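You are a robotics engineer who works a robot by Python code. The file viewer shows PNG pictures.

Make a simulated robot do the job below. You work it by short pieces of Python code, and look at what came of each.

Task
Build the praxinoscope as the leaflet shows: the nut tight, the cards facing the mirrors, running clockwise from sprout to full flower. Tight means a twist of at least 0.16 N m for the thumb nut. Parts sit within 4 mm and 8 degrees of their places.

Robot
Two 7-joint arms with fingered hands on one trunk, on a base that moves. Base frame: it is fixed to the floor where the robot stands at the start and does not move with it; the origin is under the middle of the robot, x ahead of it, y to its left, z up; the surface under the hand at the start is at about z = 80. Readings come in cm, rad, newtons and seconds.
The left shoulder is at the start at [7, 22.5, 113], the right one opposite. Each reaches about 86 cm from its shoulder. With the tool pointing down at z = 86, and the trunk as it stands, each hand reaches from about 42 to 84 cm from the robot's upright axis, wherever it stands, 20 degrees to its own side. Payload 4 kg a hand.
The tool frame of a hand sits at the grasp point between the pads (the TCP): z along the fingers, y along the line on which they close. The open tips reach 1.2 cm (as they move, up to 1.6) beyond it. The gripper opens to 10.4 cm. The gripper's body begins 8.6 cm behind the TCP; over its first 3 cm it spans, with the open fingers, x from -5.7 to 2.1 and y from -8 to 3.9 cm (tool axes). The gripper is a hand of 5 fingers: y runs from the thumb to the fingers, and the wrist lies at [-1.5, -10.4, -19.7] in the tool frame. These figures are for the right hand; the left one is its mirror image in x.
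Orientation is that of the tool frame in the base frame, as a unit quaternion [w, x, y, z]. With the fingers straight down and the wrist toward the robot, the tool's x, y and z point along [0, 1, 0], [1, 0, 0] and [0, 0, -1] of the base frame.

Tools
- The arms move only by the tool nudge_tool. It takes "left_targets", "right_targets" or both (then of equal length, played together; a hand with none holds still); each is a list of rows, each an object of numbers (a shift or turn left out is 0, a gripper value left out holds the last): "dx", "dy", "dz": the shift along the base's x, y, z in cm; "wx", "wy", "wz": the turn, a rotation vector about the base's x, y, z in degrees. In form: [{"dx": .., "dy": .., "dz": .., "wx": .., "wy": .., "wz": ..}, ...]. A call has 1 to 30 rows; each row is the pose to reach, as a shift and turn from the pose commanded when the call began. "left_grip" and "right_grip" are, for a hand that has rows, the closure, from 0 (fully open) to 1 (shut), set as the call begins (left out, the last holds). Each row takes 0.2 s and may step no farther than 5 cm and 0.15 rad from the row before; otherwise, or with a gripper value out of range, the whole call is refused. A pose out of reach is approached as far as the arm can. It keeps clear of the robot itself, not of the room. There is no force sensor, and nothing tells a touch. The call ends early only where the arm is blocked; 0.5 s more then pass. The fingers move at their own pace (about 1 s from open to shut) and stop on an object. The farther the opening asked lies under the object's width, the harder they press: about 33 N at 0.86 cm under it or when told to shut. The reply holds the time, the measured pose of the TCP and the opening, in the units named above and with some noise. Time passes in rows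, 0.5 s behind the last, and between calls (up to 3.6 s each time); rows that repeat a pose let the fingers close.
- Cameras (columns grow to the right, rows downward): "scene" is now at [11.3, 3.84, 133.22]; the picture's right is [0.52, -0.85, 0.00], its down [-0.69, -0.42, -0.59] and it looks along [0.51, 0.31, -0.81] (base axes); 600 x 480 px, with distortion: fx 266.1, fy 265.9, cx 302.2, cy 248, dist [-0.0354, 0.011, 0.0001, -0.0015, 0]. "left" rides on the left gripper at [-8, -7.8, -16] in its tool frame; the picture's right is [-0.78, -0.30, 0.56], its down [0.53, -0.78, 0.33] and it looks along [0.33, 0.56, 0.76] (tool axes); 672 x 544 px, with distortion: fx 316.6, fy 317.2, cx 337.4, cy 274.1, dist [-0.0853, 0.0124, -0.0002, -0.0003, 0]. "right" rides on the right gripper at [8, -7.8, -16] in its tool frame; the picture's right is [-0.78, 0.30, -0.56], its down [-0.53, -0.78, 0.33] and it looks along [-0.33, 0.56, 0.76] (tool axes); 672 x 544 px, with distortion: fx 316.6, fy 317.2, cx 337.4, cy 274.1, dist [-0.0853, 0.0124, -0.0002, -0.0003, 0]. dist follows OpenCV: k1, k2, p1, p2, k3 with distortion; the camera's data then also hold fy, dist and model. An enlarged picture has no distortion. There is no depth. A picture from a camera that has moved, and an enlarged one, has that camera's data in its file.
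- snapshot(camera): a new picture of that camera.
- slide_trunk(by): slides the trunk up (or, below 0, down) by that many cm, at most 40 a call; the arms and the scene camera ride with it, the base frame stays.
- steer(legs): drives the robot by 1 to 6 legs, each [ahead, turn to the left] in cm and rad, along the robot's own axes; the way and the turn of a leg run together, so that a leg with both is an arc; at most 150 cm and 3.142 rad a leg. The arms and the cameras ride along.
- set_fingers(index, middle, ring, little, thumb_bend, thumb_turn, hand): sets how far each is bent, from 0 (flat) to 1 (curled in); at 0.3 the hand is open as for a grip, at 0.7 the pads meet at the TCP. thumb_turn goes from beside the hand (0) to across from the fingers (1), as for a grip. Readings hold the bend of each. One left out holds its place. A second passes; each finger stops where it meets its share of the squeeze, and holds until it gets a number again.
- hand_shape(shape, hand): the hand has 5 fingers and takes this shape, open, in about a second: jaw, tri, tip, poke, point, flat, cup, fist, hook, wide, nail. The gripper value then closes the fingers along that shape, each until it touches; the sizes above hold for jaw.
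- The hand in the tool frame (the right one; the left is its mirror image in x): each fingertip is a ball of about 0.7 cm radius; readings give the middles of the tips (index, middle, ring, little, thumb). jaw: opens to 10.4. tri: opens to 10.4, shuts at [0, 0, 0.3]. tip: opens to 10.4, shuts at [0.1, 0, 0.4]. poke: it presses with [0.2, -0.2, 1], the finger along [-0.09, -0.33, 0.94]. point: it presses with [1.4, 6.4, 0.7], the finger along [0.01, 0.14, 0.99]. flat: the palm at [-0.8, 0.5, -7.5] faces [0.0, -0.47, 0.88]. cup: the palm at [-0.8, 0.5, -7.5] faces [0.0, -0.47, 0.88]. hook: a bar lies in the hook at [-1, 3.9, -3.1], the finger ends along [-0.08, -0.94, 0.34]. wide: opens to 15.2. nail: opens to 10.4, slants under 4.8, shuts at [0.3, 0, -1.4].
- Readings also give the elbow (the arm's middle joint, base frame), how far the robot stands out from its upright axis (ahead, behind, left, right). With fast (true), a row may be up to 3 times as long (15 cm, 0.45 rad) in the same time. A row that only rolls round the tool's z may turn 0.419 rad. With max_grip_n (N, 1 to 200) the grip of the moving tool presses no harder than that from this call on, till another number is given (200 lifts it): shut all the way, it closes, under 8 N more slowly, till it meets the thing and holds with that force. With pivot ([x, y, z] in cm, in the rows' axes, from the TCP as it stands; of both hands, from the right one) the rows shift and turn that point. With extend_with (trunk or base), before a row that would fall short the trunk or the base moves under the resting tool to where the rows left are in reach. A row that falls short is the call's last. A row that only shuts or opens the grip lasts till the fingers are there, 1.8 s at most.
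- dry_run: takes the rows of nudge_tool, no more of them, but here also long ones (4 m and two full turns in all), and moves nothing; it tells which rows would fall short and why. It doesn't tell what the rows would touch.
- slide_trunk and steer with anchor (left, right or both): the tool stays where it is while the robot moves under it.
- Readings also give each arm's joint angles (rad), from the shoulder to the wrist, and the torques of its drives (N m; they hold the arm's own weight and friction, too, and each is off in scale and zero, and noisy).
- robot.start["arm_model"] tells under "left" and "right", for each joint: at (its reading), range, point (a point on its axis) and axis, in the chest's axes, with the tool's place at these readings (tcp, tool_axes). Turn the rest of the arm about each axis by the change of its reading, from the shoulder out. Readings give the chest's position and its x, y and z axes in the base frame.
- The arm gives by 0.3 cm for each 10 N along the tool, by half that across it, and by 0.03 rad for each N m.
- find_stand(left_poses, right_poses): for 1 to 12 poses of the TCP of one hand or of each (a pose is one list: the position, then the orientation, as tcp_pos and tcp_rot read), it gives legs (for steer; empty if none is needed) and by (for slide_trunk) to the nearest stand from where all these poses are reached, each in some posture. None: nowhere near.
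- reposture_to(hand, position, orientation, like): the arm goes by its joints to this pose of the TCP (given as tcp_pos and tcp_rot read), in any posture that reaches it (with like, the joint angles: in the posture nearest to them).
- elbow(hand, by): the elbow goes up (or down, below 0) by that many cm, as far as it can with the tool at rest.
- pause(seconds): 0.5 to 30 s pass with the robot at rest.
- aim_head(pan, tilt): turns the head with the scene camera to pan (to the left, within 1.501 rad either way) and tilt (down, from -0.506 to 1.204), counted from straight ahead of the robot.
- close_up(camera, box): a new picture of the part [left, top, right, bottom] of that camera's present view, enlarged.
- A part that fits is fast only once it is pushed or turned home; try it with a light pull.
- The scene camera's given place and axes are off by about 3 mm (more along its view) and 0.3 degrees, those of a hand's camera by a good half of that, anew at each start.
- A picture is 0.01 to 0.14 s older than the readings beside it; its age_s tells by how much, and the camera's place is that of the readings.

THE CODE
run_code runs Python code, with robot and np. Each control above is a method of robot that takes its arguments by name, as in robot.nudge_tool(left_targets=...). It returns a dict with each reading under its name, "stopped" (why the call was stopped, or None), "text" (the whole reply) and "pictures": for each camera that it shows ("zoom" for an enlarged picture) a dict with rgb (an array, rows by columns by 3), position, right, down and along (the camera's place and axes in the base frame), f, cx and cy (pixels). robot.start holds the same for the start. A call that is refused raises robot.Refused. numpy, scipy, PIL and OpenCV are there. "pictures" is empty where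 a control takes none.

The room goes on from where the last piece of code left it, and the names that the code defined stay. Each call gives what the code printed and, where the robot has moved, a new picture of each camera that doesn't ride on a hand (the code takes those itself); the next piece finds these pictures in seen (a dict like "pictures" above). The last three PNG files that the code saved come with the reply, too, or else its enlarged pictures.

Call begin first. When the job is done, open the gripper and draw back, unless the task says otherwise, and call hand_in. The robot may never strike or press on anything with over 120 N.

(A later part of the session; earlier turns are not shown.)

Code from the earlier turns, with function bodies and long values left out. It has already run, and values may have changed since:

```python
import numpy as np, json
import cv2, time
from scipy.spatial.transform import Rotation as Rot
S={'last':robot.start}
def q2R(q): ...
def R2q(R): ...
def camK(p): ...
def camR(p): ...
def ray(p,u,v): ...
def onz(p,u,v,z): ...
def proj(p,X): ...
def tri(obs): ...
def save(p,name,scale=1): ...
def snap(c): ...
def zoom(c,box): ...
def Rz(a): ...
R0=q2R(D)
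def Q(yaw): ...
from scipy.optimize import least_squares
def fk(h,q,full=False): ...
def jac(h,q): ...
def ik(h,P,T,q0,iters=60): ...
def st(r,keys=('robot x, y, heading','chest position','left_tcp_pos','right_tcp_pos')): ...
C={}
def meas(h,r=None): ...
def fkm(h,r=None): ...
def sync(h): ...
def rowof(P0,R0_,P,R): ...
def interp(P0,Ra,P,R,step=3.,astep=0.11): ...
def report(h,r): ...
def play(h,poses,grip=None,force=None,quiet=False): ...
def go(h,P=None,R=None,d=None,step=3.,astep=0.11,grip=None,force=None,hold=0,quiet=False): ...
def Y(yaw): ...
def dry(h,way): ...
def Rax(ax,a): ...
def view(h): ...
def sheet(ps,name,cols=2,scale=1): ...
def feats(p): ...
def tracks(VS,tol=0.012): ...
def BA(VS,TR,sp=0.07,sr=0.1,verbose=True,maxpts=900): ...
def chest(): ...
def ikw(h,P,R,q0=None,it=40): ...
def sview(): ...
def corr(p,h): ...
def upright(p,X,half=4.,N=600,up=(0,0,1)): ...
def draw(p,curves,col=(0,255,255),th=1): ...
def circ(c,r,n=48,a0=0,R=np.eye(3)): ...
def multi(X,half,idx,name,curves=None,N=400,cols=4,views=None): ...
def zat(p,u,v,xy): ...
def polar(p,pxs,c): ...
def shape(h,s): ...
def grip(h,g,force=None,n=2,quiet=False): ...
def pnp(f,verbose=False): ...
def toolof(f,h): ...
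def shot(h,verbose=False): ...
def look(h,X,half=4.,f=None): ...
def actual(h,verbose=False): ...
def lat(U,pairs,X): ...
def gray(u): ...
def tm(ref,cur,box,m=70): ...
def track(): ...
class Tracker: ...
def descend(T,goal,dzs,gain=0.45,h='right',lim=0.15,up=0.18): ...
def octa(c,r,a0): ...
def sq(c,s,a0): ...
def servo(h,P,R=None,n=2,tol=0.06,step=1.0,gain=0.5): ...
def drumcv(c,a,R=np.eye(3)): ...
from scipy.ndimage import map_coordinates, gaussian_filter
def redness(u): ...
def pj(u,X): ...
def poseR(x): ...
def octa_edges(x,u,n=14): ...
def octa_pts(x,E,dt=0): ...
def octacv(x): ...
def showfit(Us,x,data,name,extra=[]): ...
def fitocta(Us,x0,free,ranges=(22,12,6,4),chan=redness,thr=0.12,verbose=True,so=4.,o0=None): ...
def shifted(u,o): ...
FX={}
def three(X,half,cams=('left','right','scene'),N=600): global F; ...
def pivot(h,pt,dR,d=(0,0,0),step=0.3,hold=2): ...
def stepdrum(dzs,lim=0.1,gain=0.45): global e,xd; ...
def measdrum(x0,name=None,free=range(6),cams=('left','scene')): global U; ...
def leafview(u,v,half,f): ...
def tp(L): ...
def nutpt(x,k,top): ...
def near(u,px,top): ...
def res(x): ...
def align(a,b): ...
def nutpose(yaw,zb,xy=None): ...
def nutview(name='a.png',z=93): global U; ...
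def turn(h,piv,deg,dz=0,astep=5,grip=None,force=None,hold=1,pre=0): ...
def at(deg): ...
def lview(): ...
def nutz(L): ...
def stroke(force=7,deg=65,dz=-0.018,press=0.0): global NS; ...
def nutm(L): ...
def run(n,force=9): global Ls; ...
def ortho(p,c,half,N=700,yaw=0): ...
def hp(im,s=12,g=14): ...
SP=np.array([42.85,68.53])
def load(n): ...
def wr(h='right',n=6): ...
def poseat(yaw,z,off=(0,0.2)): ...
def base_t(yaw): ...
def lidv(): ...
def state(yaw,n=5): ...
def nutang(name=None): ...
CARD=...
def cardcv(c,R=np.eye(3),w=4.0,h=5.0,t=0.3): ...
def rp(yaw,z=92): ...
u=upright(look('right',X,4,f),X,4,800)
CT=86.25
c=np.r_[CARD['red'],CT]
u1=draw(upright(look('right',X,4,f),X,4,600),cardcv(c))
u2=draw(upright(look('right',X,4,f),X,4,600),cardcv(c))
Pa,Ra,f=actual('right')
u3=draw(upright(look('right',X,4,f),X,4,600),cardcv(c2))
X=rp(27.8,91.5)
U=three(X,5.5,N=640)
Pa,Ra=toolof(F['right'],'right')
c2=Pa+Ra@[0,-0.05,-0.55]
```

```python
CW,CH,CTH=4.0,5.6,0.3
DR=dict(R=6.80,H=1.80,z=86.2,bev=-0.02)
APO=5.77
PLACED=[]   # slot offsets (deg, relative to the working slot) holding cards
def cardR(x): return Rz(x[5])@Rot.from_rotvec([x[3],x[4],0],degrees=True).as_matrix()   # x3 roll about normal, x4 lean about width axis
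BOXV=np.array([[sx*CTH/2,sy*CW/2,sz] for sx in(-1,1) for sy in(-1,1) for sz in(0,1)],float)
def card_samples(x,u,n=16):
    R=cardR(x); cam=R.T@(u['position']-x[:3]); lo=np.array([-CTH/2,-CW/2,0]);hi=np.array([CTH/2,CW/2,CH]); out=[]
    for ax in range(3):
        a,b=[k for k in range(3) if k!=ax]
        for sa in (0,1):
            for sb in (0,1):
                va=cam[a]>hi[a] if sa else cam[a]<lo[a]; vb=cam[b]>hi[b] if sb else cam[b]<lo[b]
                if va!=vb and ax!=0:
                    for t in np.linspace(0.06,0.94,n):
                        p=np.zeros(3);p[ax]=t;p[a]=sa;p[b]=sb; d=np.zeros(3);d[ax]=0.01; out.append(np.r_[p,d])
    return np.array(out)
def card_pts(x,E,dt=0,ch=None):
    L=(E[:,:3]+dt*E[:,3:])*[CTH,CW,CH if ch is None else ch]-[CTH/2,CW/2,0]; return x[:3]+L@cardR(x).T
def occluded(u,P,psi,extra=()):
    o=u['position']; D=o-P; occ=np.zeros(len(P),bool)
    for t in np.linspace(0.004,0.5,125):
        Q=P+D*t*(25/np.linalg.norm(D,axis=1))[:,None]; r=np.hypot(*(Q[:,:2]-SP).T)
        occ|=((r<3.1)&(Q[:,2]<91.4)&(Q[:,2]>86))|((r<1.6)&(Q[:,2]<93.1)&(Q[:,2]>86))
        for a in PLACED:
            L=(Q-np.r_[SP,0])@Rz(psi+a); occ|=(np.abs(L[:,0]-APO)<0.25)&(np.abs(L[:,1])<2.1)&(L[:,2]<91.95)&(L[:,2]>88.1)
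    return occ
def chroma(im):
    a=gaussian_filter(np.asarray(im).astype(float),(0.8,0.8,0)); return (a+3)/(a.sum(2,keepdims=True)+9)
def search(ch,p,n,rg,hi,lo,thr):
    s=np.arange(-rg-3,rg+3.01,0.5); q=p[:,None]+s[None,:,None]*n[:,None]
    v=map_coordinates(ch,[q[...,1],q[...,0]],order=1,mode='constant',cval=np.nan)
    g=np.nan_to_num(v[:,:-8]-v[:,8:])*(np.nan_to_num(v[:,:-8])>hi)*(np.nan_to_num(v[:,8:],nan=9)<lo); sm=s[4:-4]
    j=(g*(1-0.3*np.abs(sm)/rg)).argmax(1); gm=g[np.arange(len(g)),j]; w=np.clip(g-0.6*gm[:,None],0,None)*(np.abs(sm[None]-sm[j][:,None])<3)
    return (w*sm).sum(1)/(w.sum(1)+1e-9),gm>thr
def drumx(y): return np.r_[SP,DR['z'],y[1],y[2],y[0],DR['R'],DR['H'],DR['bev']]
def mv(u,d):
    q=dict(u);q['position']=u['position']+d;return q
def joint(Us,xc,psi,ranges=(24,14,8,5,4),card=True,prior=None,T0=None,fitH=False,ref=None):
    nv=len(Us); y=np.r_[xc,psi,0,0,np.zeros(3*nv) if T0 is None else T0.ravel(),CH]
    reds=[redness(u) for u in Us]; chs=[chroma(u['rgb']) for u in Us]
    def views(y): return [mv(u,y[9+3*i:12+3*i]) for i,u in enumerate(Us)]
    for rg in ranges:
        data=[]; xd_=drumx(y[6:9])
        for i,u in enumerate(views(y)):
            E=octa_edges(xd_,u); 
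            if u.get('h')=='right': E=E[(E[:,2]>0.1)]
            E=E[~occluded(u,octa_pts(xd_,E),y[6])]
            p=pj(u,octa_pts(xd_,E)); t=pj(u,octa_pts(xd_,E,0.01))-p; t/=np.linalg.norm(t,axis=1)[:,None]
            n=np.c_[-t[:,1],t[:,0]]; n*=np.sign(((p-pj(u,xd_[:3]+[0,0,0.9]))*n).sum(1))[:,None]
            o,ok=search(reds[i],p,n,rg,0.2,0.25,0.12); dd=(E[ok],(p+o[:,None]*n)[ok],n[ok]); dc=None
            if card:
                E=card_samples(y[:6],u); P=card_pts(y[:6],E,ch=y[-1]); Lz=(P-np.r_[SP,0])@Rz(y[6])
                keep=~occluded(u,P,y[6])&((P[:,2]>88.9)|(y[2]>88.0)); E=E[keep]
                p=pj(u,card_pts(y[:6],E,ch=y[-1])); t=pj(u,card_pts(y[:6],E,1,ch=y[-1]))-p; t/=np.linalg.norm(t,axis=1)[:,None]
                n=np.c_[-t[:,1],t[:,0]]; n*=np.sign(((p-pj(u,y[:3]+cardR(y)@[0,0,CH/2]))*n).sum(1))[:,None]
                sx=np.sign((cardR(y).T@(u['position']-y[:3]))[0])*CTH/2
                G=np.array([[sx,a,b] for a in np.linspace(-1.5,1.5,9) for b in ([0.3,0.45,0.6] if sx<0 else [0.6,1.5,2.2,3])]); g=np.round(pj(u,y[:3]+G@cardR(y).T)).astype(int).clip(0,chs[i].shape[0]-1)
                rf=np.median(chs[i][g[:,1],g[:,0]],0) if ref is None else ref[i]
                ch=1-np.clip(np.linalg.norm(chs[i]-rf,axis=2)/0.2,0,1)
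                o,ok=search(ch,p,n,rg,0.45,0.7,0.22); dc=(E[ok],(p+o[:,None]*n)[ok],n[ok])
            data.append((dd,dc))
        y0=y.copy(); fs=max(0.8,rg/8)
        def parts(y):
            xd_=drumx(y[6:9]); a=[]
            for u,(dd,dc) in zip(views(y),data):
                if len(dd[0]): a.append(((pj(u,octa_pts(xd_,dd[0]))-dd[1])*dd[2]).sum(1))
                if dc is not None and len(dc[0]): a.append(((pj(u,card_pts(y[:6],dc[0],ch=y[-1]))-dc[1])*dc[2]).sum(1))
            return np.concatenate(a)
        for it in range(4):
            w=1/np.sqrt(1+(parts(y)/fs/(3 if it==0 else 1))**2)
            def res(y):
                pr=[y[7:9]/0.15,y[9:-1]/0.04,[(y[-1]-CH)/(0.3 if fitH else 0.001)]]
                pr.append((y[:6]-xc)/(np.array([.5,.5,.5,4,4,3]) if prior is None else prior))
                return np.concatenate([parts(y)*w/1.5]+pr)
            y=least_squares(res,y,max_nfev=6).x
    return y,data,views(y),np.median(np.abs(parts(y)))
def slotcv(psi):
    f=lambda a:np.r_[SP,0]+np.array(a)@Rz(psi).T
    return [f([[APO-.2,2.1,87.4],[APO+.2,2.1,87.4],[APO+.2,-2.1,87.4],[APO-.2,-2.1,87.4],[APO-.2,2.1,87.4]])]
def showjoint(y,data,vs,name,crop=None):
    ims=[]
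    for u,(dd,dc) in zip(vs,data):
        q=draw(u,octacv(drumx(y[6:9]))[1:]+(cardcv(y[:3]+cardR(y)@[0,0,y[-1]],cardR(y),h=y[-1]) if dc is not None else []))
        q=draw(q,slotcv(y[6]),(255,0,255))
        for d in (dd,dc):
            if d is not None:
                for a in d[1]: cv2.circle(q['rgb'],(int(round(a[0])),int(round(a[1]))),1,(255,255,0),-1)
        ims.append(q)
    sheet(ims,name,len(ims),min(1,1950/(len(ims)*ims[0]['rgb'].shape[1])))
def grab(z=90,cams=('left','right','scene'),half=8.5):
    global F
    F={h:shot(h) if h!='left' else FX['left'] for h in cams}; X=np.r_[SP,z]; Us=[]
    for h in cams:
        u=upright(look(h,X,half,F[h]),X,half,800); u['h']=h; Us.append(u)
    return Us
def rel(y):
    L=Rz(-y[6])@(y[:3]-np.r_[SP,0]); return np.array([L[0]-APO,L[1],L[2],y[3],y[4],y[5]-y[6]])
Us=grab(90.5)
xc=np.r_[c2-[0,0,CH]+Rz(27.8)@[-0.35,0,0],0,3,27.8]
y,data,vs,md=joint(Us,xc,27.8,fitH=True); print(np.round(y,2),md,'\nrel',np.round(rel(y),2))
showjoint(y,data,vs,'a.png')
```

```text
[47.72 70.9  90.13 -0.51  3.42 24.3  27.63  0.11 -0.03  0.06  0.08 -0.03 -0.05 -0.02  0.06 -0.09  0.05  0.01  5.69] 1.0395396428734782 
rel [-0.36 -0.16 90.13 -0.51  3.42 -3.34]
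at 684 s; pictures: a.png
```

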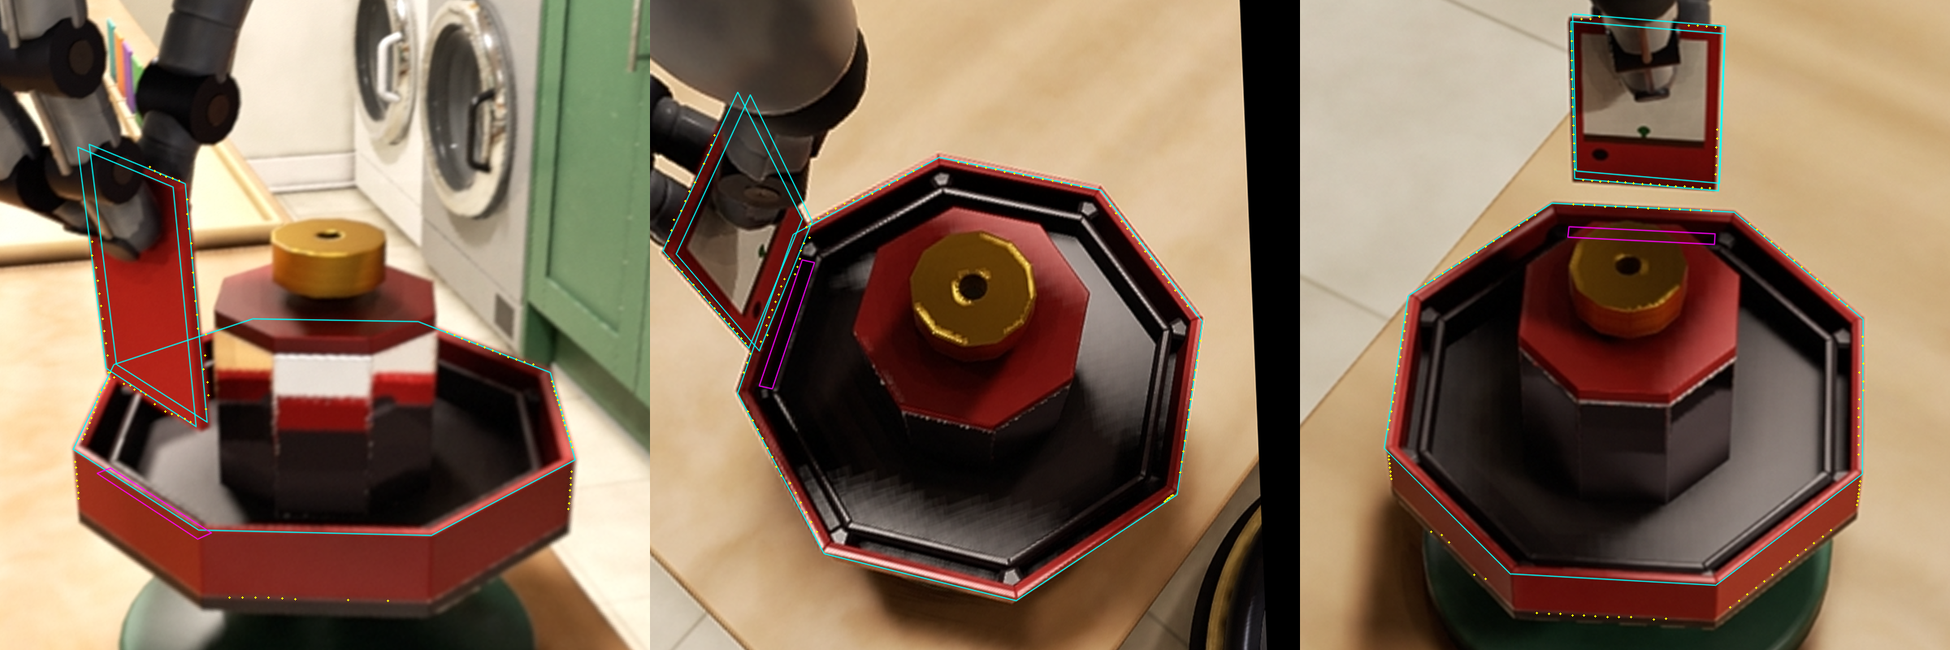

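```python
CH=5.65
def correct(y,z,rad=-0.03,gain=0.5,rot=True,step=0.5):
    """move the hand so that the card's foot goes over the slot at height z; returns the predicted card"""
    Rc=cardR(y); dR=Rz(y[6])@Rc.T; w=Rot.from_matrix(dR).as_rotvec(degrees=True)
    if not rot or np.linalg.norm(w)<0.7: dR=np.eye(3)
    tg=np.r_[SP,z]+Rz(y[6])@[APO+rad,0,0]; e=tg-y[:3]
    e[:2]=np.where(np.abs(e[:2])<0.15,e[:2]*gain,e[:2]-np.sign(e[:2])*0.15*(1-gain))
    P,R=C['right']; foot=P+(y[:3]-meas('right')[0]) if np.linalg.norm(y[:3]-meas('right')[0]+[0,0,5])>1.5 else P+Rc@[0,0,-5.1]
    go('right',foot+dR@(P-foot)+e,dR@R,step=step,astep=0.03,hold=3,quiet=True)
    x=y[:6].copy(); x[:3]+=e
    if not np.allclose(dR,np.eye(3)): x[3:]=[0,0,y[6]]
    return x
def mcard(x,psi,name='a.png',ranges=(14,8,5,4),prior=None):
    global y,Us
    Us=grab(90); y,data,vs,md=joint(Us,x,psi,ranges,prior=np.array([.3,.3,.3,2,2,2]) if prior is None else prior)
    print('rel',np.round(rel(y),2),'psi %.1f'%y[6],'miss',np.round(y[:3]-x[:3],2),'md %.2f'%md,'n',[(len(a[0]),len(b[0])) for a,b in data],'T',np.round(y[9:18],2))
    if name: showjoint(y,data,vs,name)
    return y
x=correct(y,88.9); y=mcard(x,y[6],None)
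x=correct(y,88.4); y=mcard(x,y[6])
def closeups(name='b.png',z=88.3):
    X=np.r_[SP,z]+Rz(y[6])@[APO,0,0]
    us=[upright(look(h,X,3.3,F[h]),X,3.3,640) for h in ('left','right','scene')]
    for u in us: u['rgb']=np.clip(255*(u['rgb']/255.)**0.7,0,255).astype(np.uint8)
    sheet(us,name,3)
closeups()
```

```text
rel [-0.4   0.07 88.9   1.41  2.52  3.94] psi 27.6 miss [-0.29 -0.04 -0.  ] md 0.86 n [(64, 40), (79, 49), (99, 44)] T [ 0.06  0.07 -0.03 -0.07 -0.07  0.07 -0.1   0.01 -0.  ]
rel [-0.1   0.07 88.27 -0.01 -0.49 -0.39] psi 27.6 miss [-0.02  0.08 -0.13] md 0.83 n [(63, 43), (77, 49), (97, 29)] T [ 0.05  0.06 -0.04 -0.08  0.04  0.06 -0.1   0.03 -0.  ]
at 686 s; pictures: scene, a.png, b.png
```

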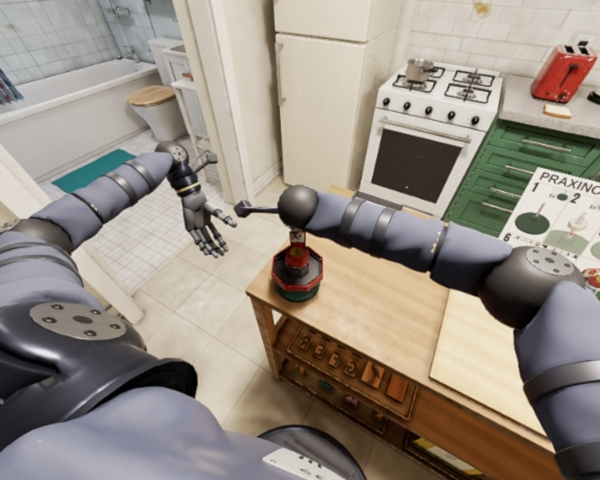

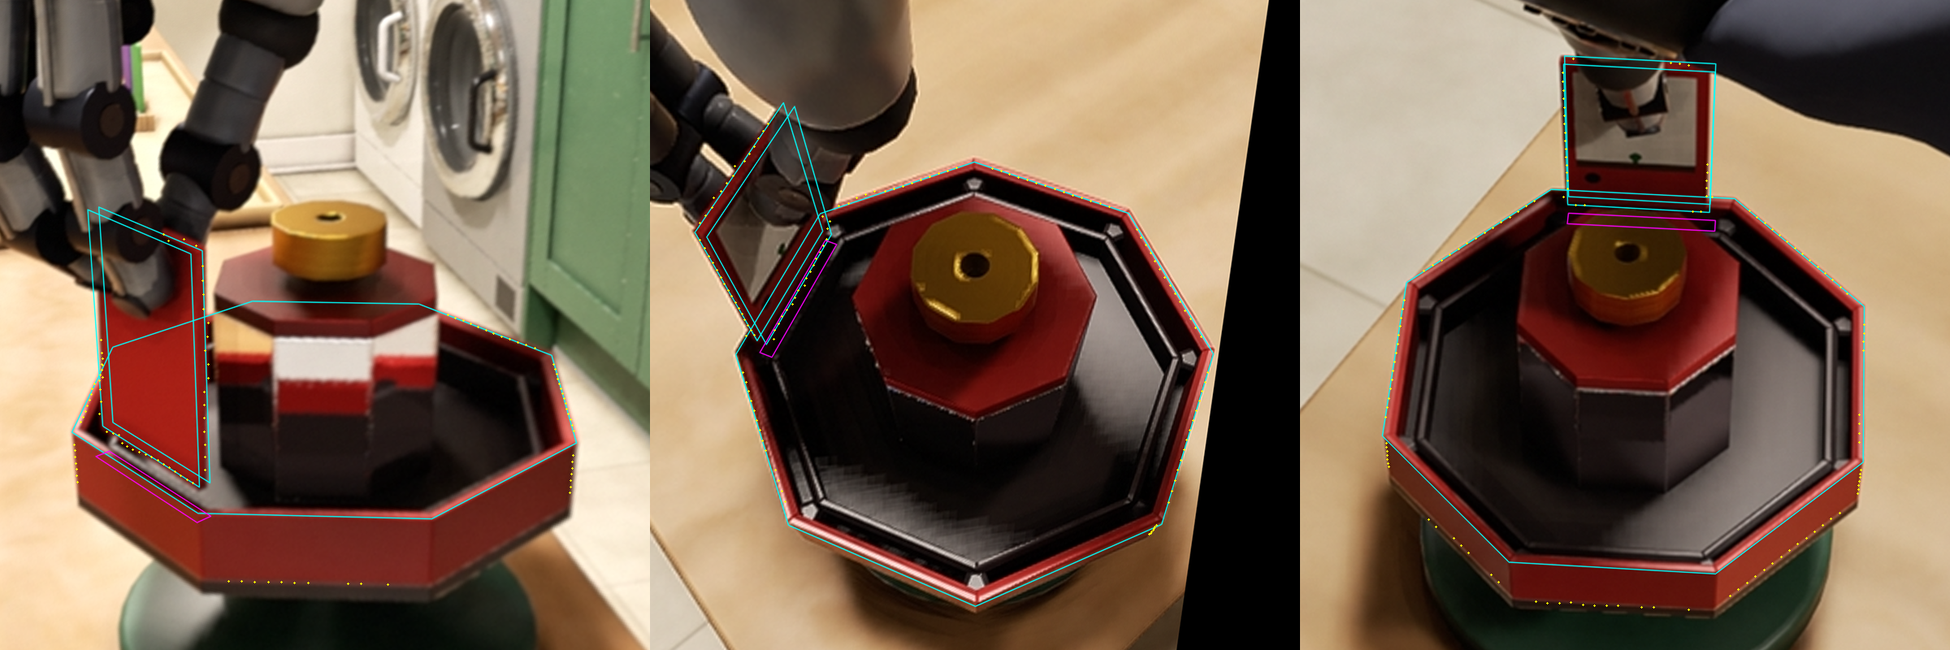

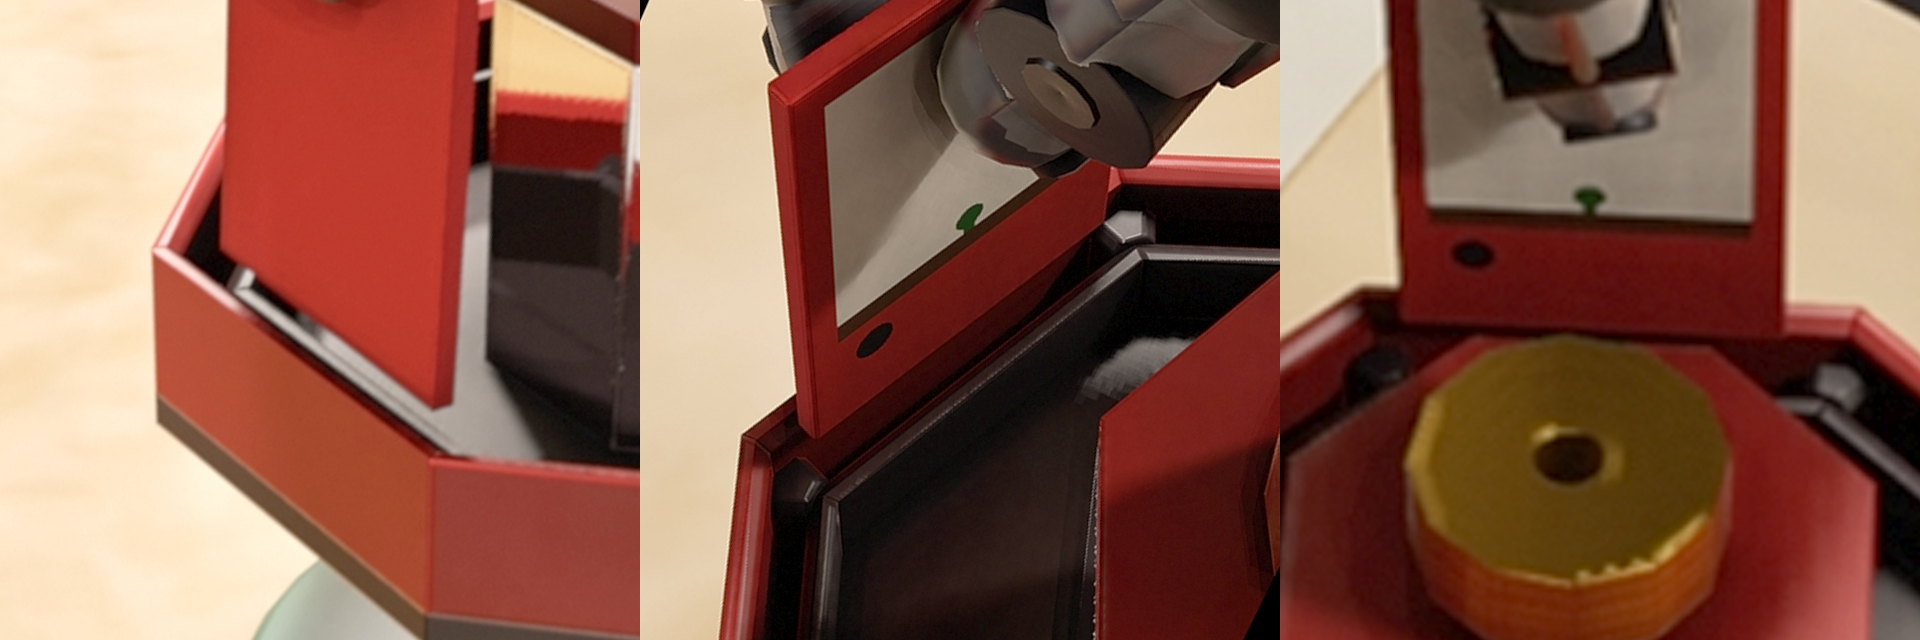

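```python
x=correct(y,87.75,rad=0,rot=False,step=0.2); y=mcard(x,y[6],None)
if abs(rel(y)[0])<0.14 and abs(rel(y)[1])<0.14:
    x=correct(y,87.2,rad=0,rot=False,step=0.15); y=mcard(x,y[6])
closeups(z=87.8)
```

```text
rel [-0.11 -0.04 87.9  -0.35 -0.64 -3.49] psi 27.6 miss [-0.02 -0.09  0.15] md 0.79 n [(67, 26), (85, 26), (97, 14)] T [ 0.05  0.07 -0.04 -0.1   0.06  0.03 -0.1   0.    0.01]
rel [-0.08 -0.11 87.26 -0.79 -0.64 -4.26] psi 27.8 miss [ 0.01 -0.07  0.06] md 0.71 n [(61, 20), (81, 22), (106, 3)] T [ 0.05  0.06 -0.03 -0.12 -0.01  0.05 -0.12  0.   -0.  ]
at 690 s; pictures: scene, a.png, b.png
```

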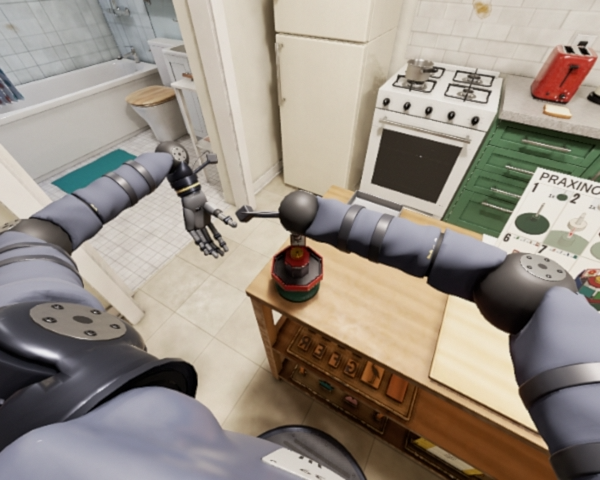

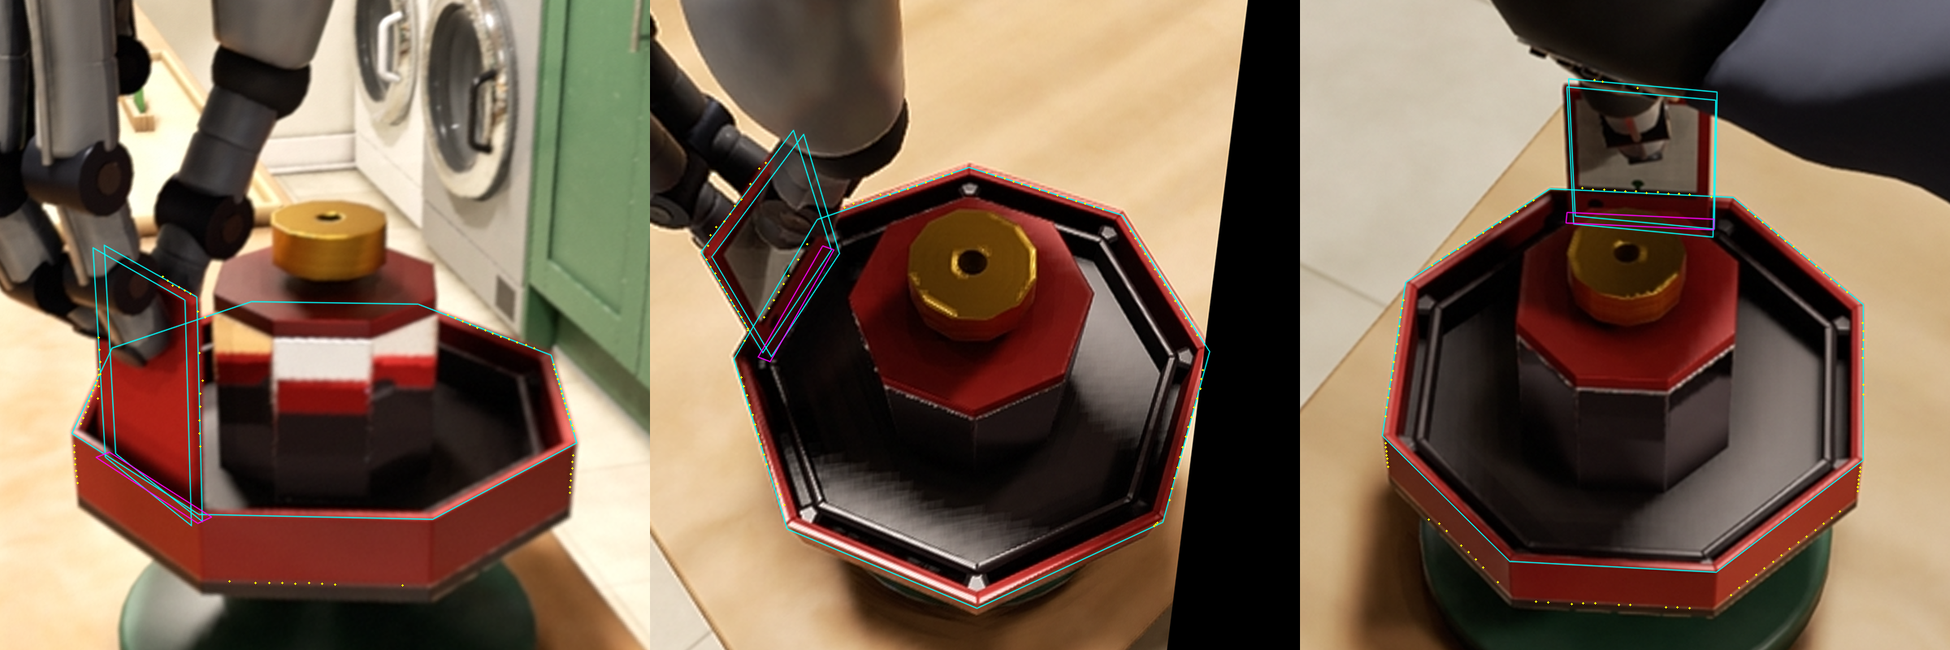

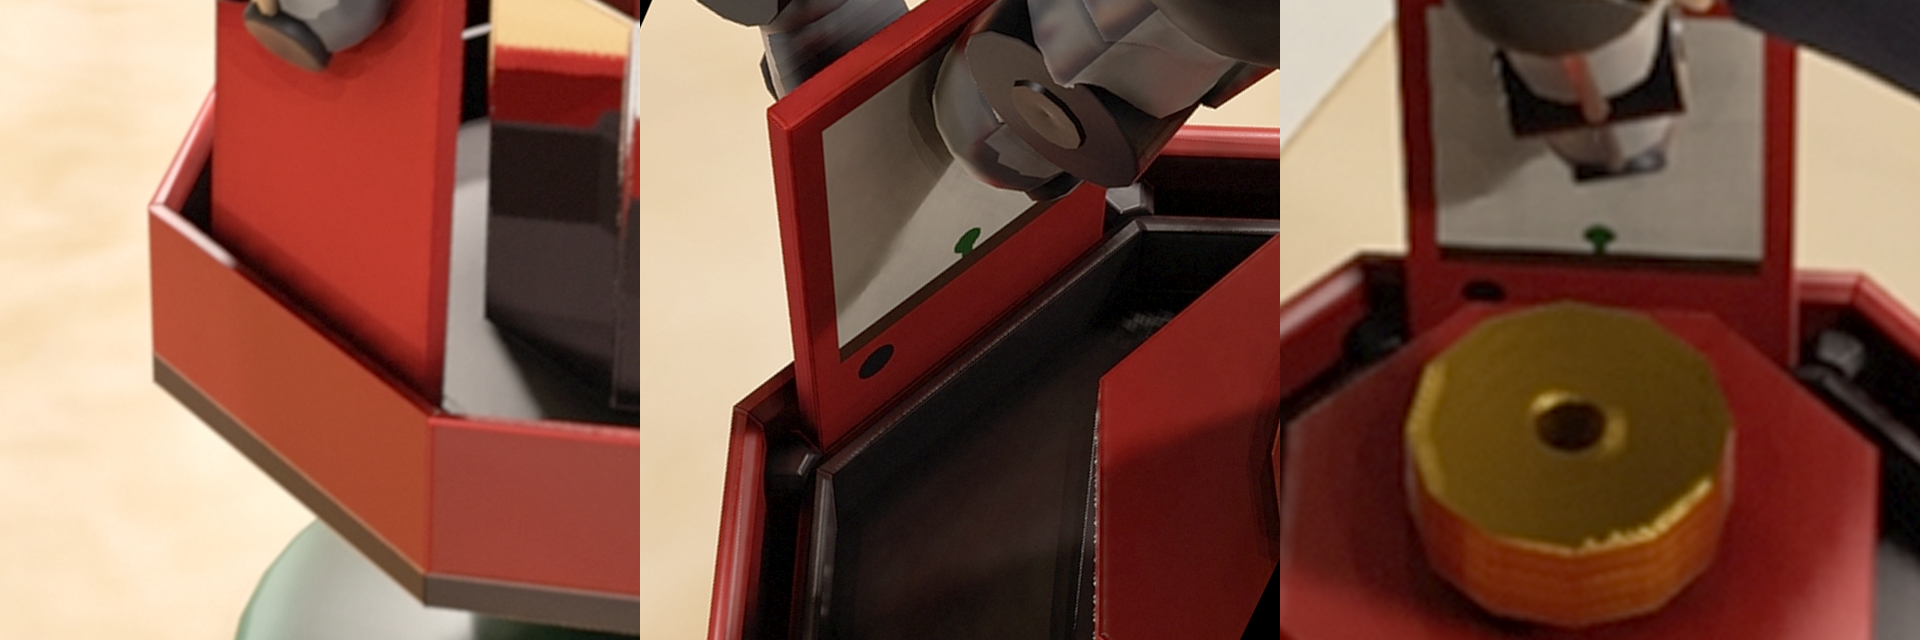

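```python
def force(w0,n=3):
    w=wr(n=n); dt=w['t']-w0['t']; sg=np.array([.35,.35,.2,.2,.04,.04,.03])
    A=np.vstack([w['J'].T/sg[:,None],np.diag([0,0,0,1/.08,1/.08,1/.08])]); x=np.linalg.lstsq(A,np.r_[dt/sg,np.zeros(6)],rcond=None)[0]; return x[:3]
tight=np.array([.3,.3,.3,.7,.7,.3])
w0=wr(n=3)
for dz in [-0.35,-0.35,-0.3]:
    go('right',d=[0,0,dz],step=0.12,hold=2,quiet=True); x=y[:6].copy(); x[2]+=dz; x[5]=y[6]
    Fz=force(w0); print('F',np.round(Fz,1)); y=mcard(x,y[6],prior=tight)
    if Fz[2]<-3: break
closeups(z=89)
```

```text
F [ 0.1 -0.2 -0.1]
rel [-0.33 -0.33 86.64 -0.41 -0.94  0.26] psi 27.6 miss [-0.11 -0.33 -0.28] md 0.67 n [(64, 17), (72, 23), (97, 1)] T [ 0.05  0.07 -0.03 -0.11 -0.04  0.07 -0.11  0.01 -0.01]
F [-0.8 -0.   0.6]
rel [-0.2  -0.33 86.37 -1.01 -0.73 -0.19] psi 27.8 miss [0.11 0.09 0.08] md 0.71 n [(65, 17), (70, 22), (89, 0)] T [ 0.04  0.06 -0.03 -0.11 -0.04  0.04 -0.13 -0.01 -0.  ]
F [-1.2  0.2 -1.7]
rel [-0.18 -0.41 86.13 -1.16 -1.26 -1.02] psi 28.8 miss [0.01 0.03 0.07] md 0.87 n [(65, 16), (66, 19), (104, 3)] T [ 0.07 -0.02 -0.02 -0.08 -0.02  0.   -0.12 -0.04  0.01]
at 699 s; pictures: scene, a.png, b.png
```

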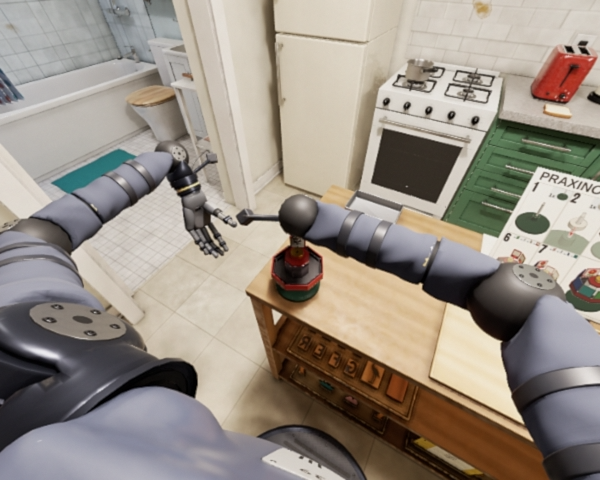

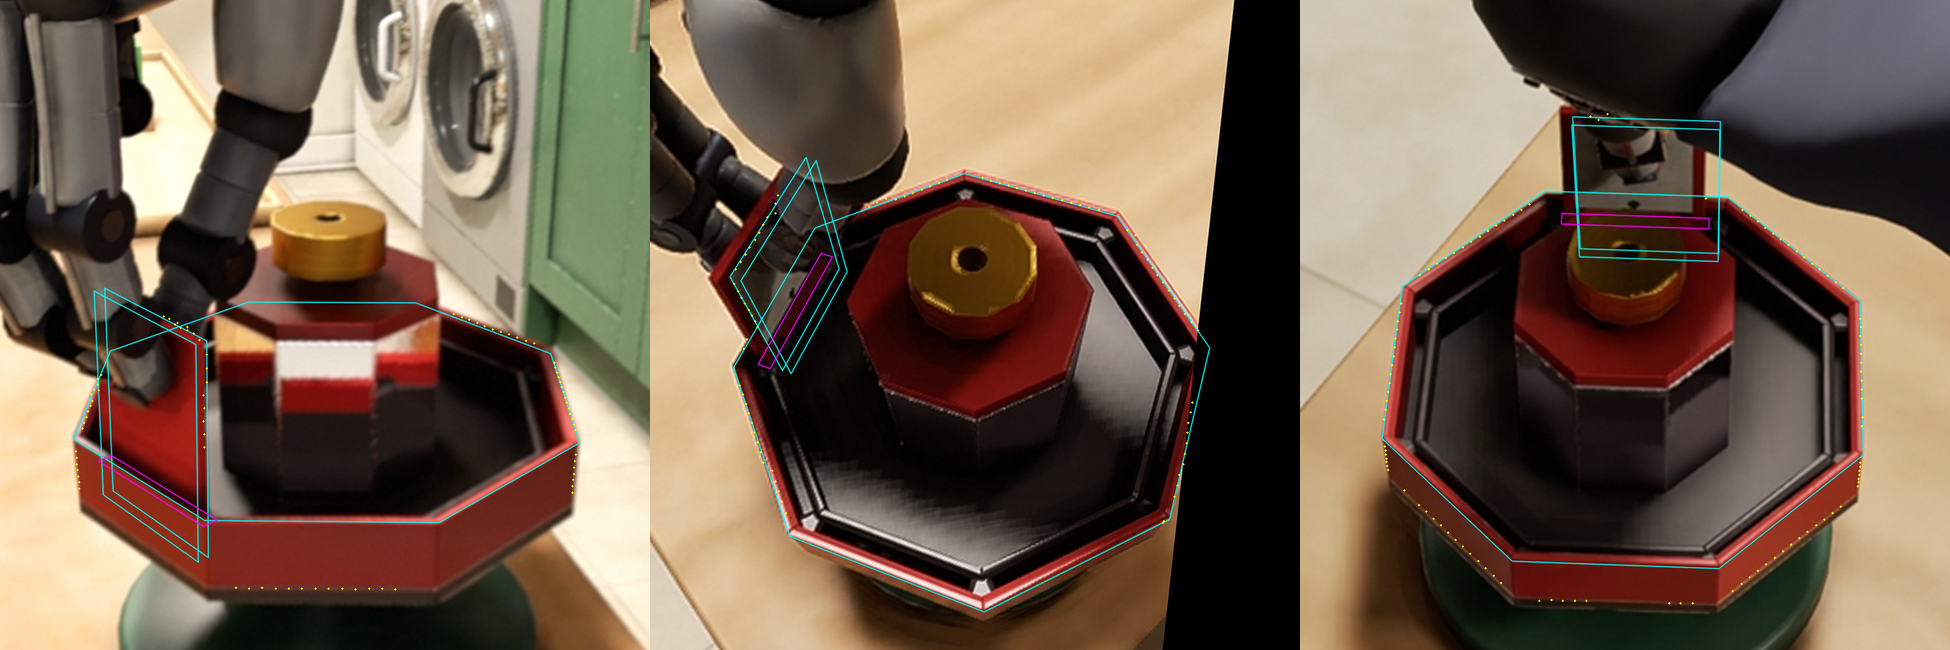

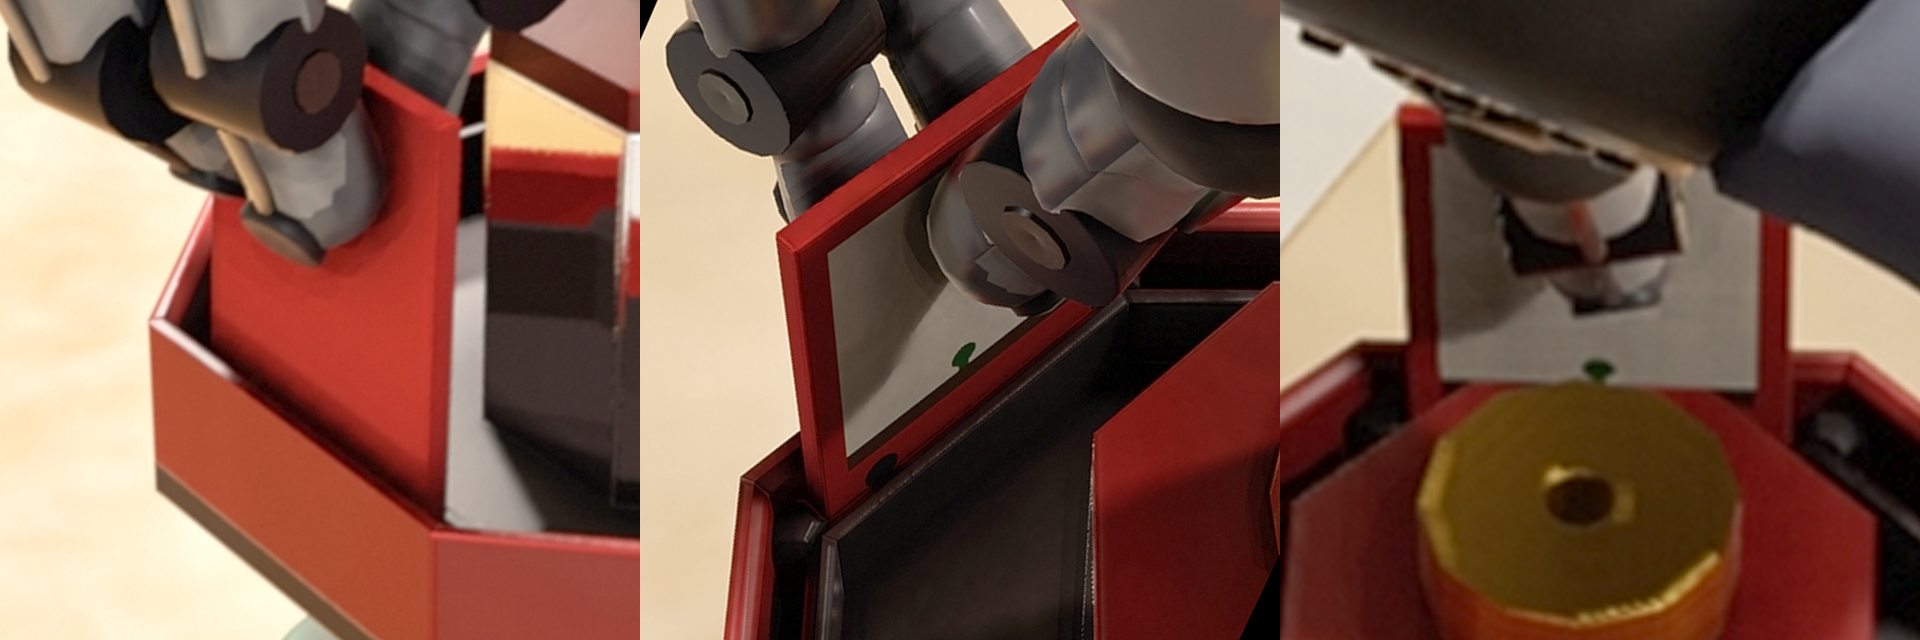

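```python
def advance(deg):
    off_=C['right'][0]-(meas('right')[0]+toolof(shot('right'),'right')[0])/2
    piv=SP+np.clip(off_[:2],-0.15,0.15)*0.7
    P,R=C['right']; p3=np.r_[piv,0]
    r=robot.dry_run(right_targets=[rowof(P,R,p3+Rz(a)@(P-p3),Rz(a)@R) for a in (deg/2,deg,deg+2)])
    if not r['text'].startswith('every'): print(r['text']); raise RuntimeError('reach')
    go('right',d=[0,0,0.08],quiet=True)
    turn('right',piv,deg,astep=2,hold=2); report('right',S['last'])
advance(39)
w0=wr(n=3); go('right',d=[0,0,-0.2],step=0.1,hold=2,quiet=True); print('F',np.round(force(w0),1))
grip('right',0.87,n=4)
X=np.r_[SP,91]+Rz(67)@[4.5,0,0]; sheet([upright(look(h,X,5,shot(h) if h!='left' else FX['left']),X,5,640) for h in ('left','right','scene')],'a.png',3)
```

```text
right cmd [45.04 73.93 91.45] meas-cmd [ 0.09 -0.19 -0.05] rot [-0.1  0.  -0.2] w 0.18 q [ 1.37 -0.23 -1.61  1.19 -2.05  0.8  -2.73] 
F [-0.4  0.2 -2.9]
grip 0.87 w 1.49 bend [0.65, 0.65, 0.95, 0.96, 0.64, 1.0] tips [[0.79, 1.36, 0.43], [-0.9, 1.37, 0.36], [-2.48, -0.7, -5.61], [-3.59, -0.83, -6.15], [0.0, -1.38, 0.27]]
at 710 s; pictures: scene, a.png
```

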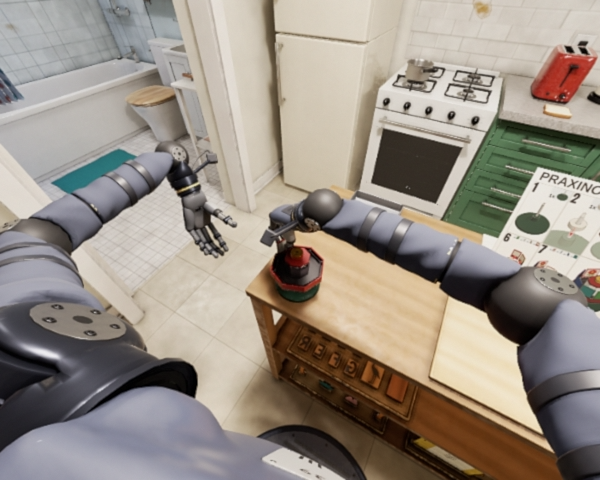

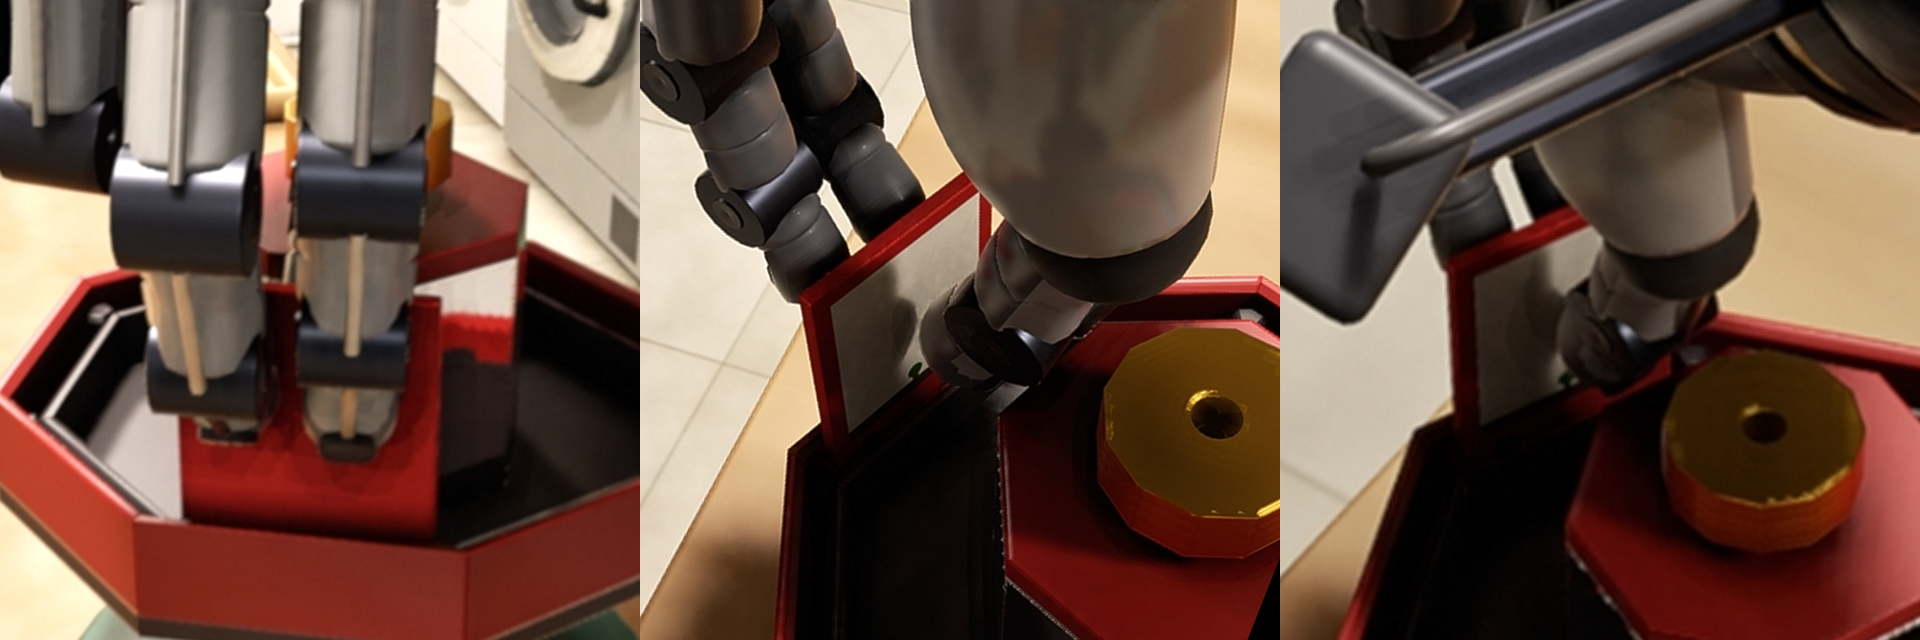

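```python
RC=Rz(-(27.6+39))@C['right'][1]; print('hand tilt used',Rot.from_matrix(RC@R0.T).as_rotvec(degrees=True), 'offset',Rz(-66.6)@(C['right'][0]-rp(66.6,0)))
def leave():
    go('right',d=[0,0,3],step=0.6,quiet=True); go('right',d=[0,0,5],step=2,quiet=True)
    go('right',[48,58,100],28,hold=2,quiet=True)
def survey(psi,name='a.png'):
    Us=grab(89); yy,data,vs,md=joint(Us,np.r_[SP,95,0,0,0],psi,(24,14,8,5,4),card=False)
    print('psi %.1f'%yy[6],'md %.2f'%md,'T',np.round(yy[9:18],2),[len(d[0][0]) for d in data])
    ims=[draw(u,sum([cardcv(rp(yy[6]+a,DR['z']+CH),Rz(yy[6]+a),h=CH-1.8)[1:] for a in PLACED],[])+octacv(drumx(yy[6:9]))[1:]) for u in vs]
    sheet(ims,name,3,0.8); return yy[6]
def hover(nm):
    grip('right',0.78,quiet=True)
    go('right',[48,28,98],5,quiet=True); c=np.r_[CARD[nm],CT]
    go('right',c+[0,0,5],0,step=2.5,hold=3,quiet=True)
    Pa,Ra,f=servo('right',c+[0.05,0,2.0],0,n=1,step=0.6)
    X=c-[0,0,2];return draw(upright(look('right',X,4,f),X,4,640),cardcv(c))
leave(); PLACED=[45]; psi=survey(21.6)
save(hover('orange'),'b.png')
```

```text
hand tilt used [-1.108 -5.964 -0.359] offset [ 0.05   0.137 91.251]
psi 20.7 md 0.52 T [ 0.08  0.07 -0.07 -0.   -0.03  0.08 -0.09  0.03 -0.03] [69, 78, 97]
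servo right at [40.74 -1.82 88.36] err [-0.04  0.09 -0.11] [ 0.1  0.1 -0.1] cmd-act [0.1  0.01 0.21] meas [40.81 -1.99 88.43] w 2.39
at 722 s; pictures: scene, a.png, b.png
```

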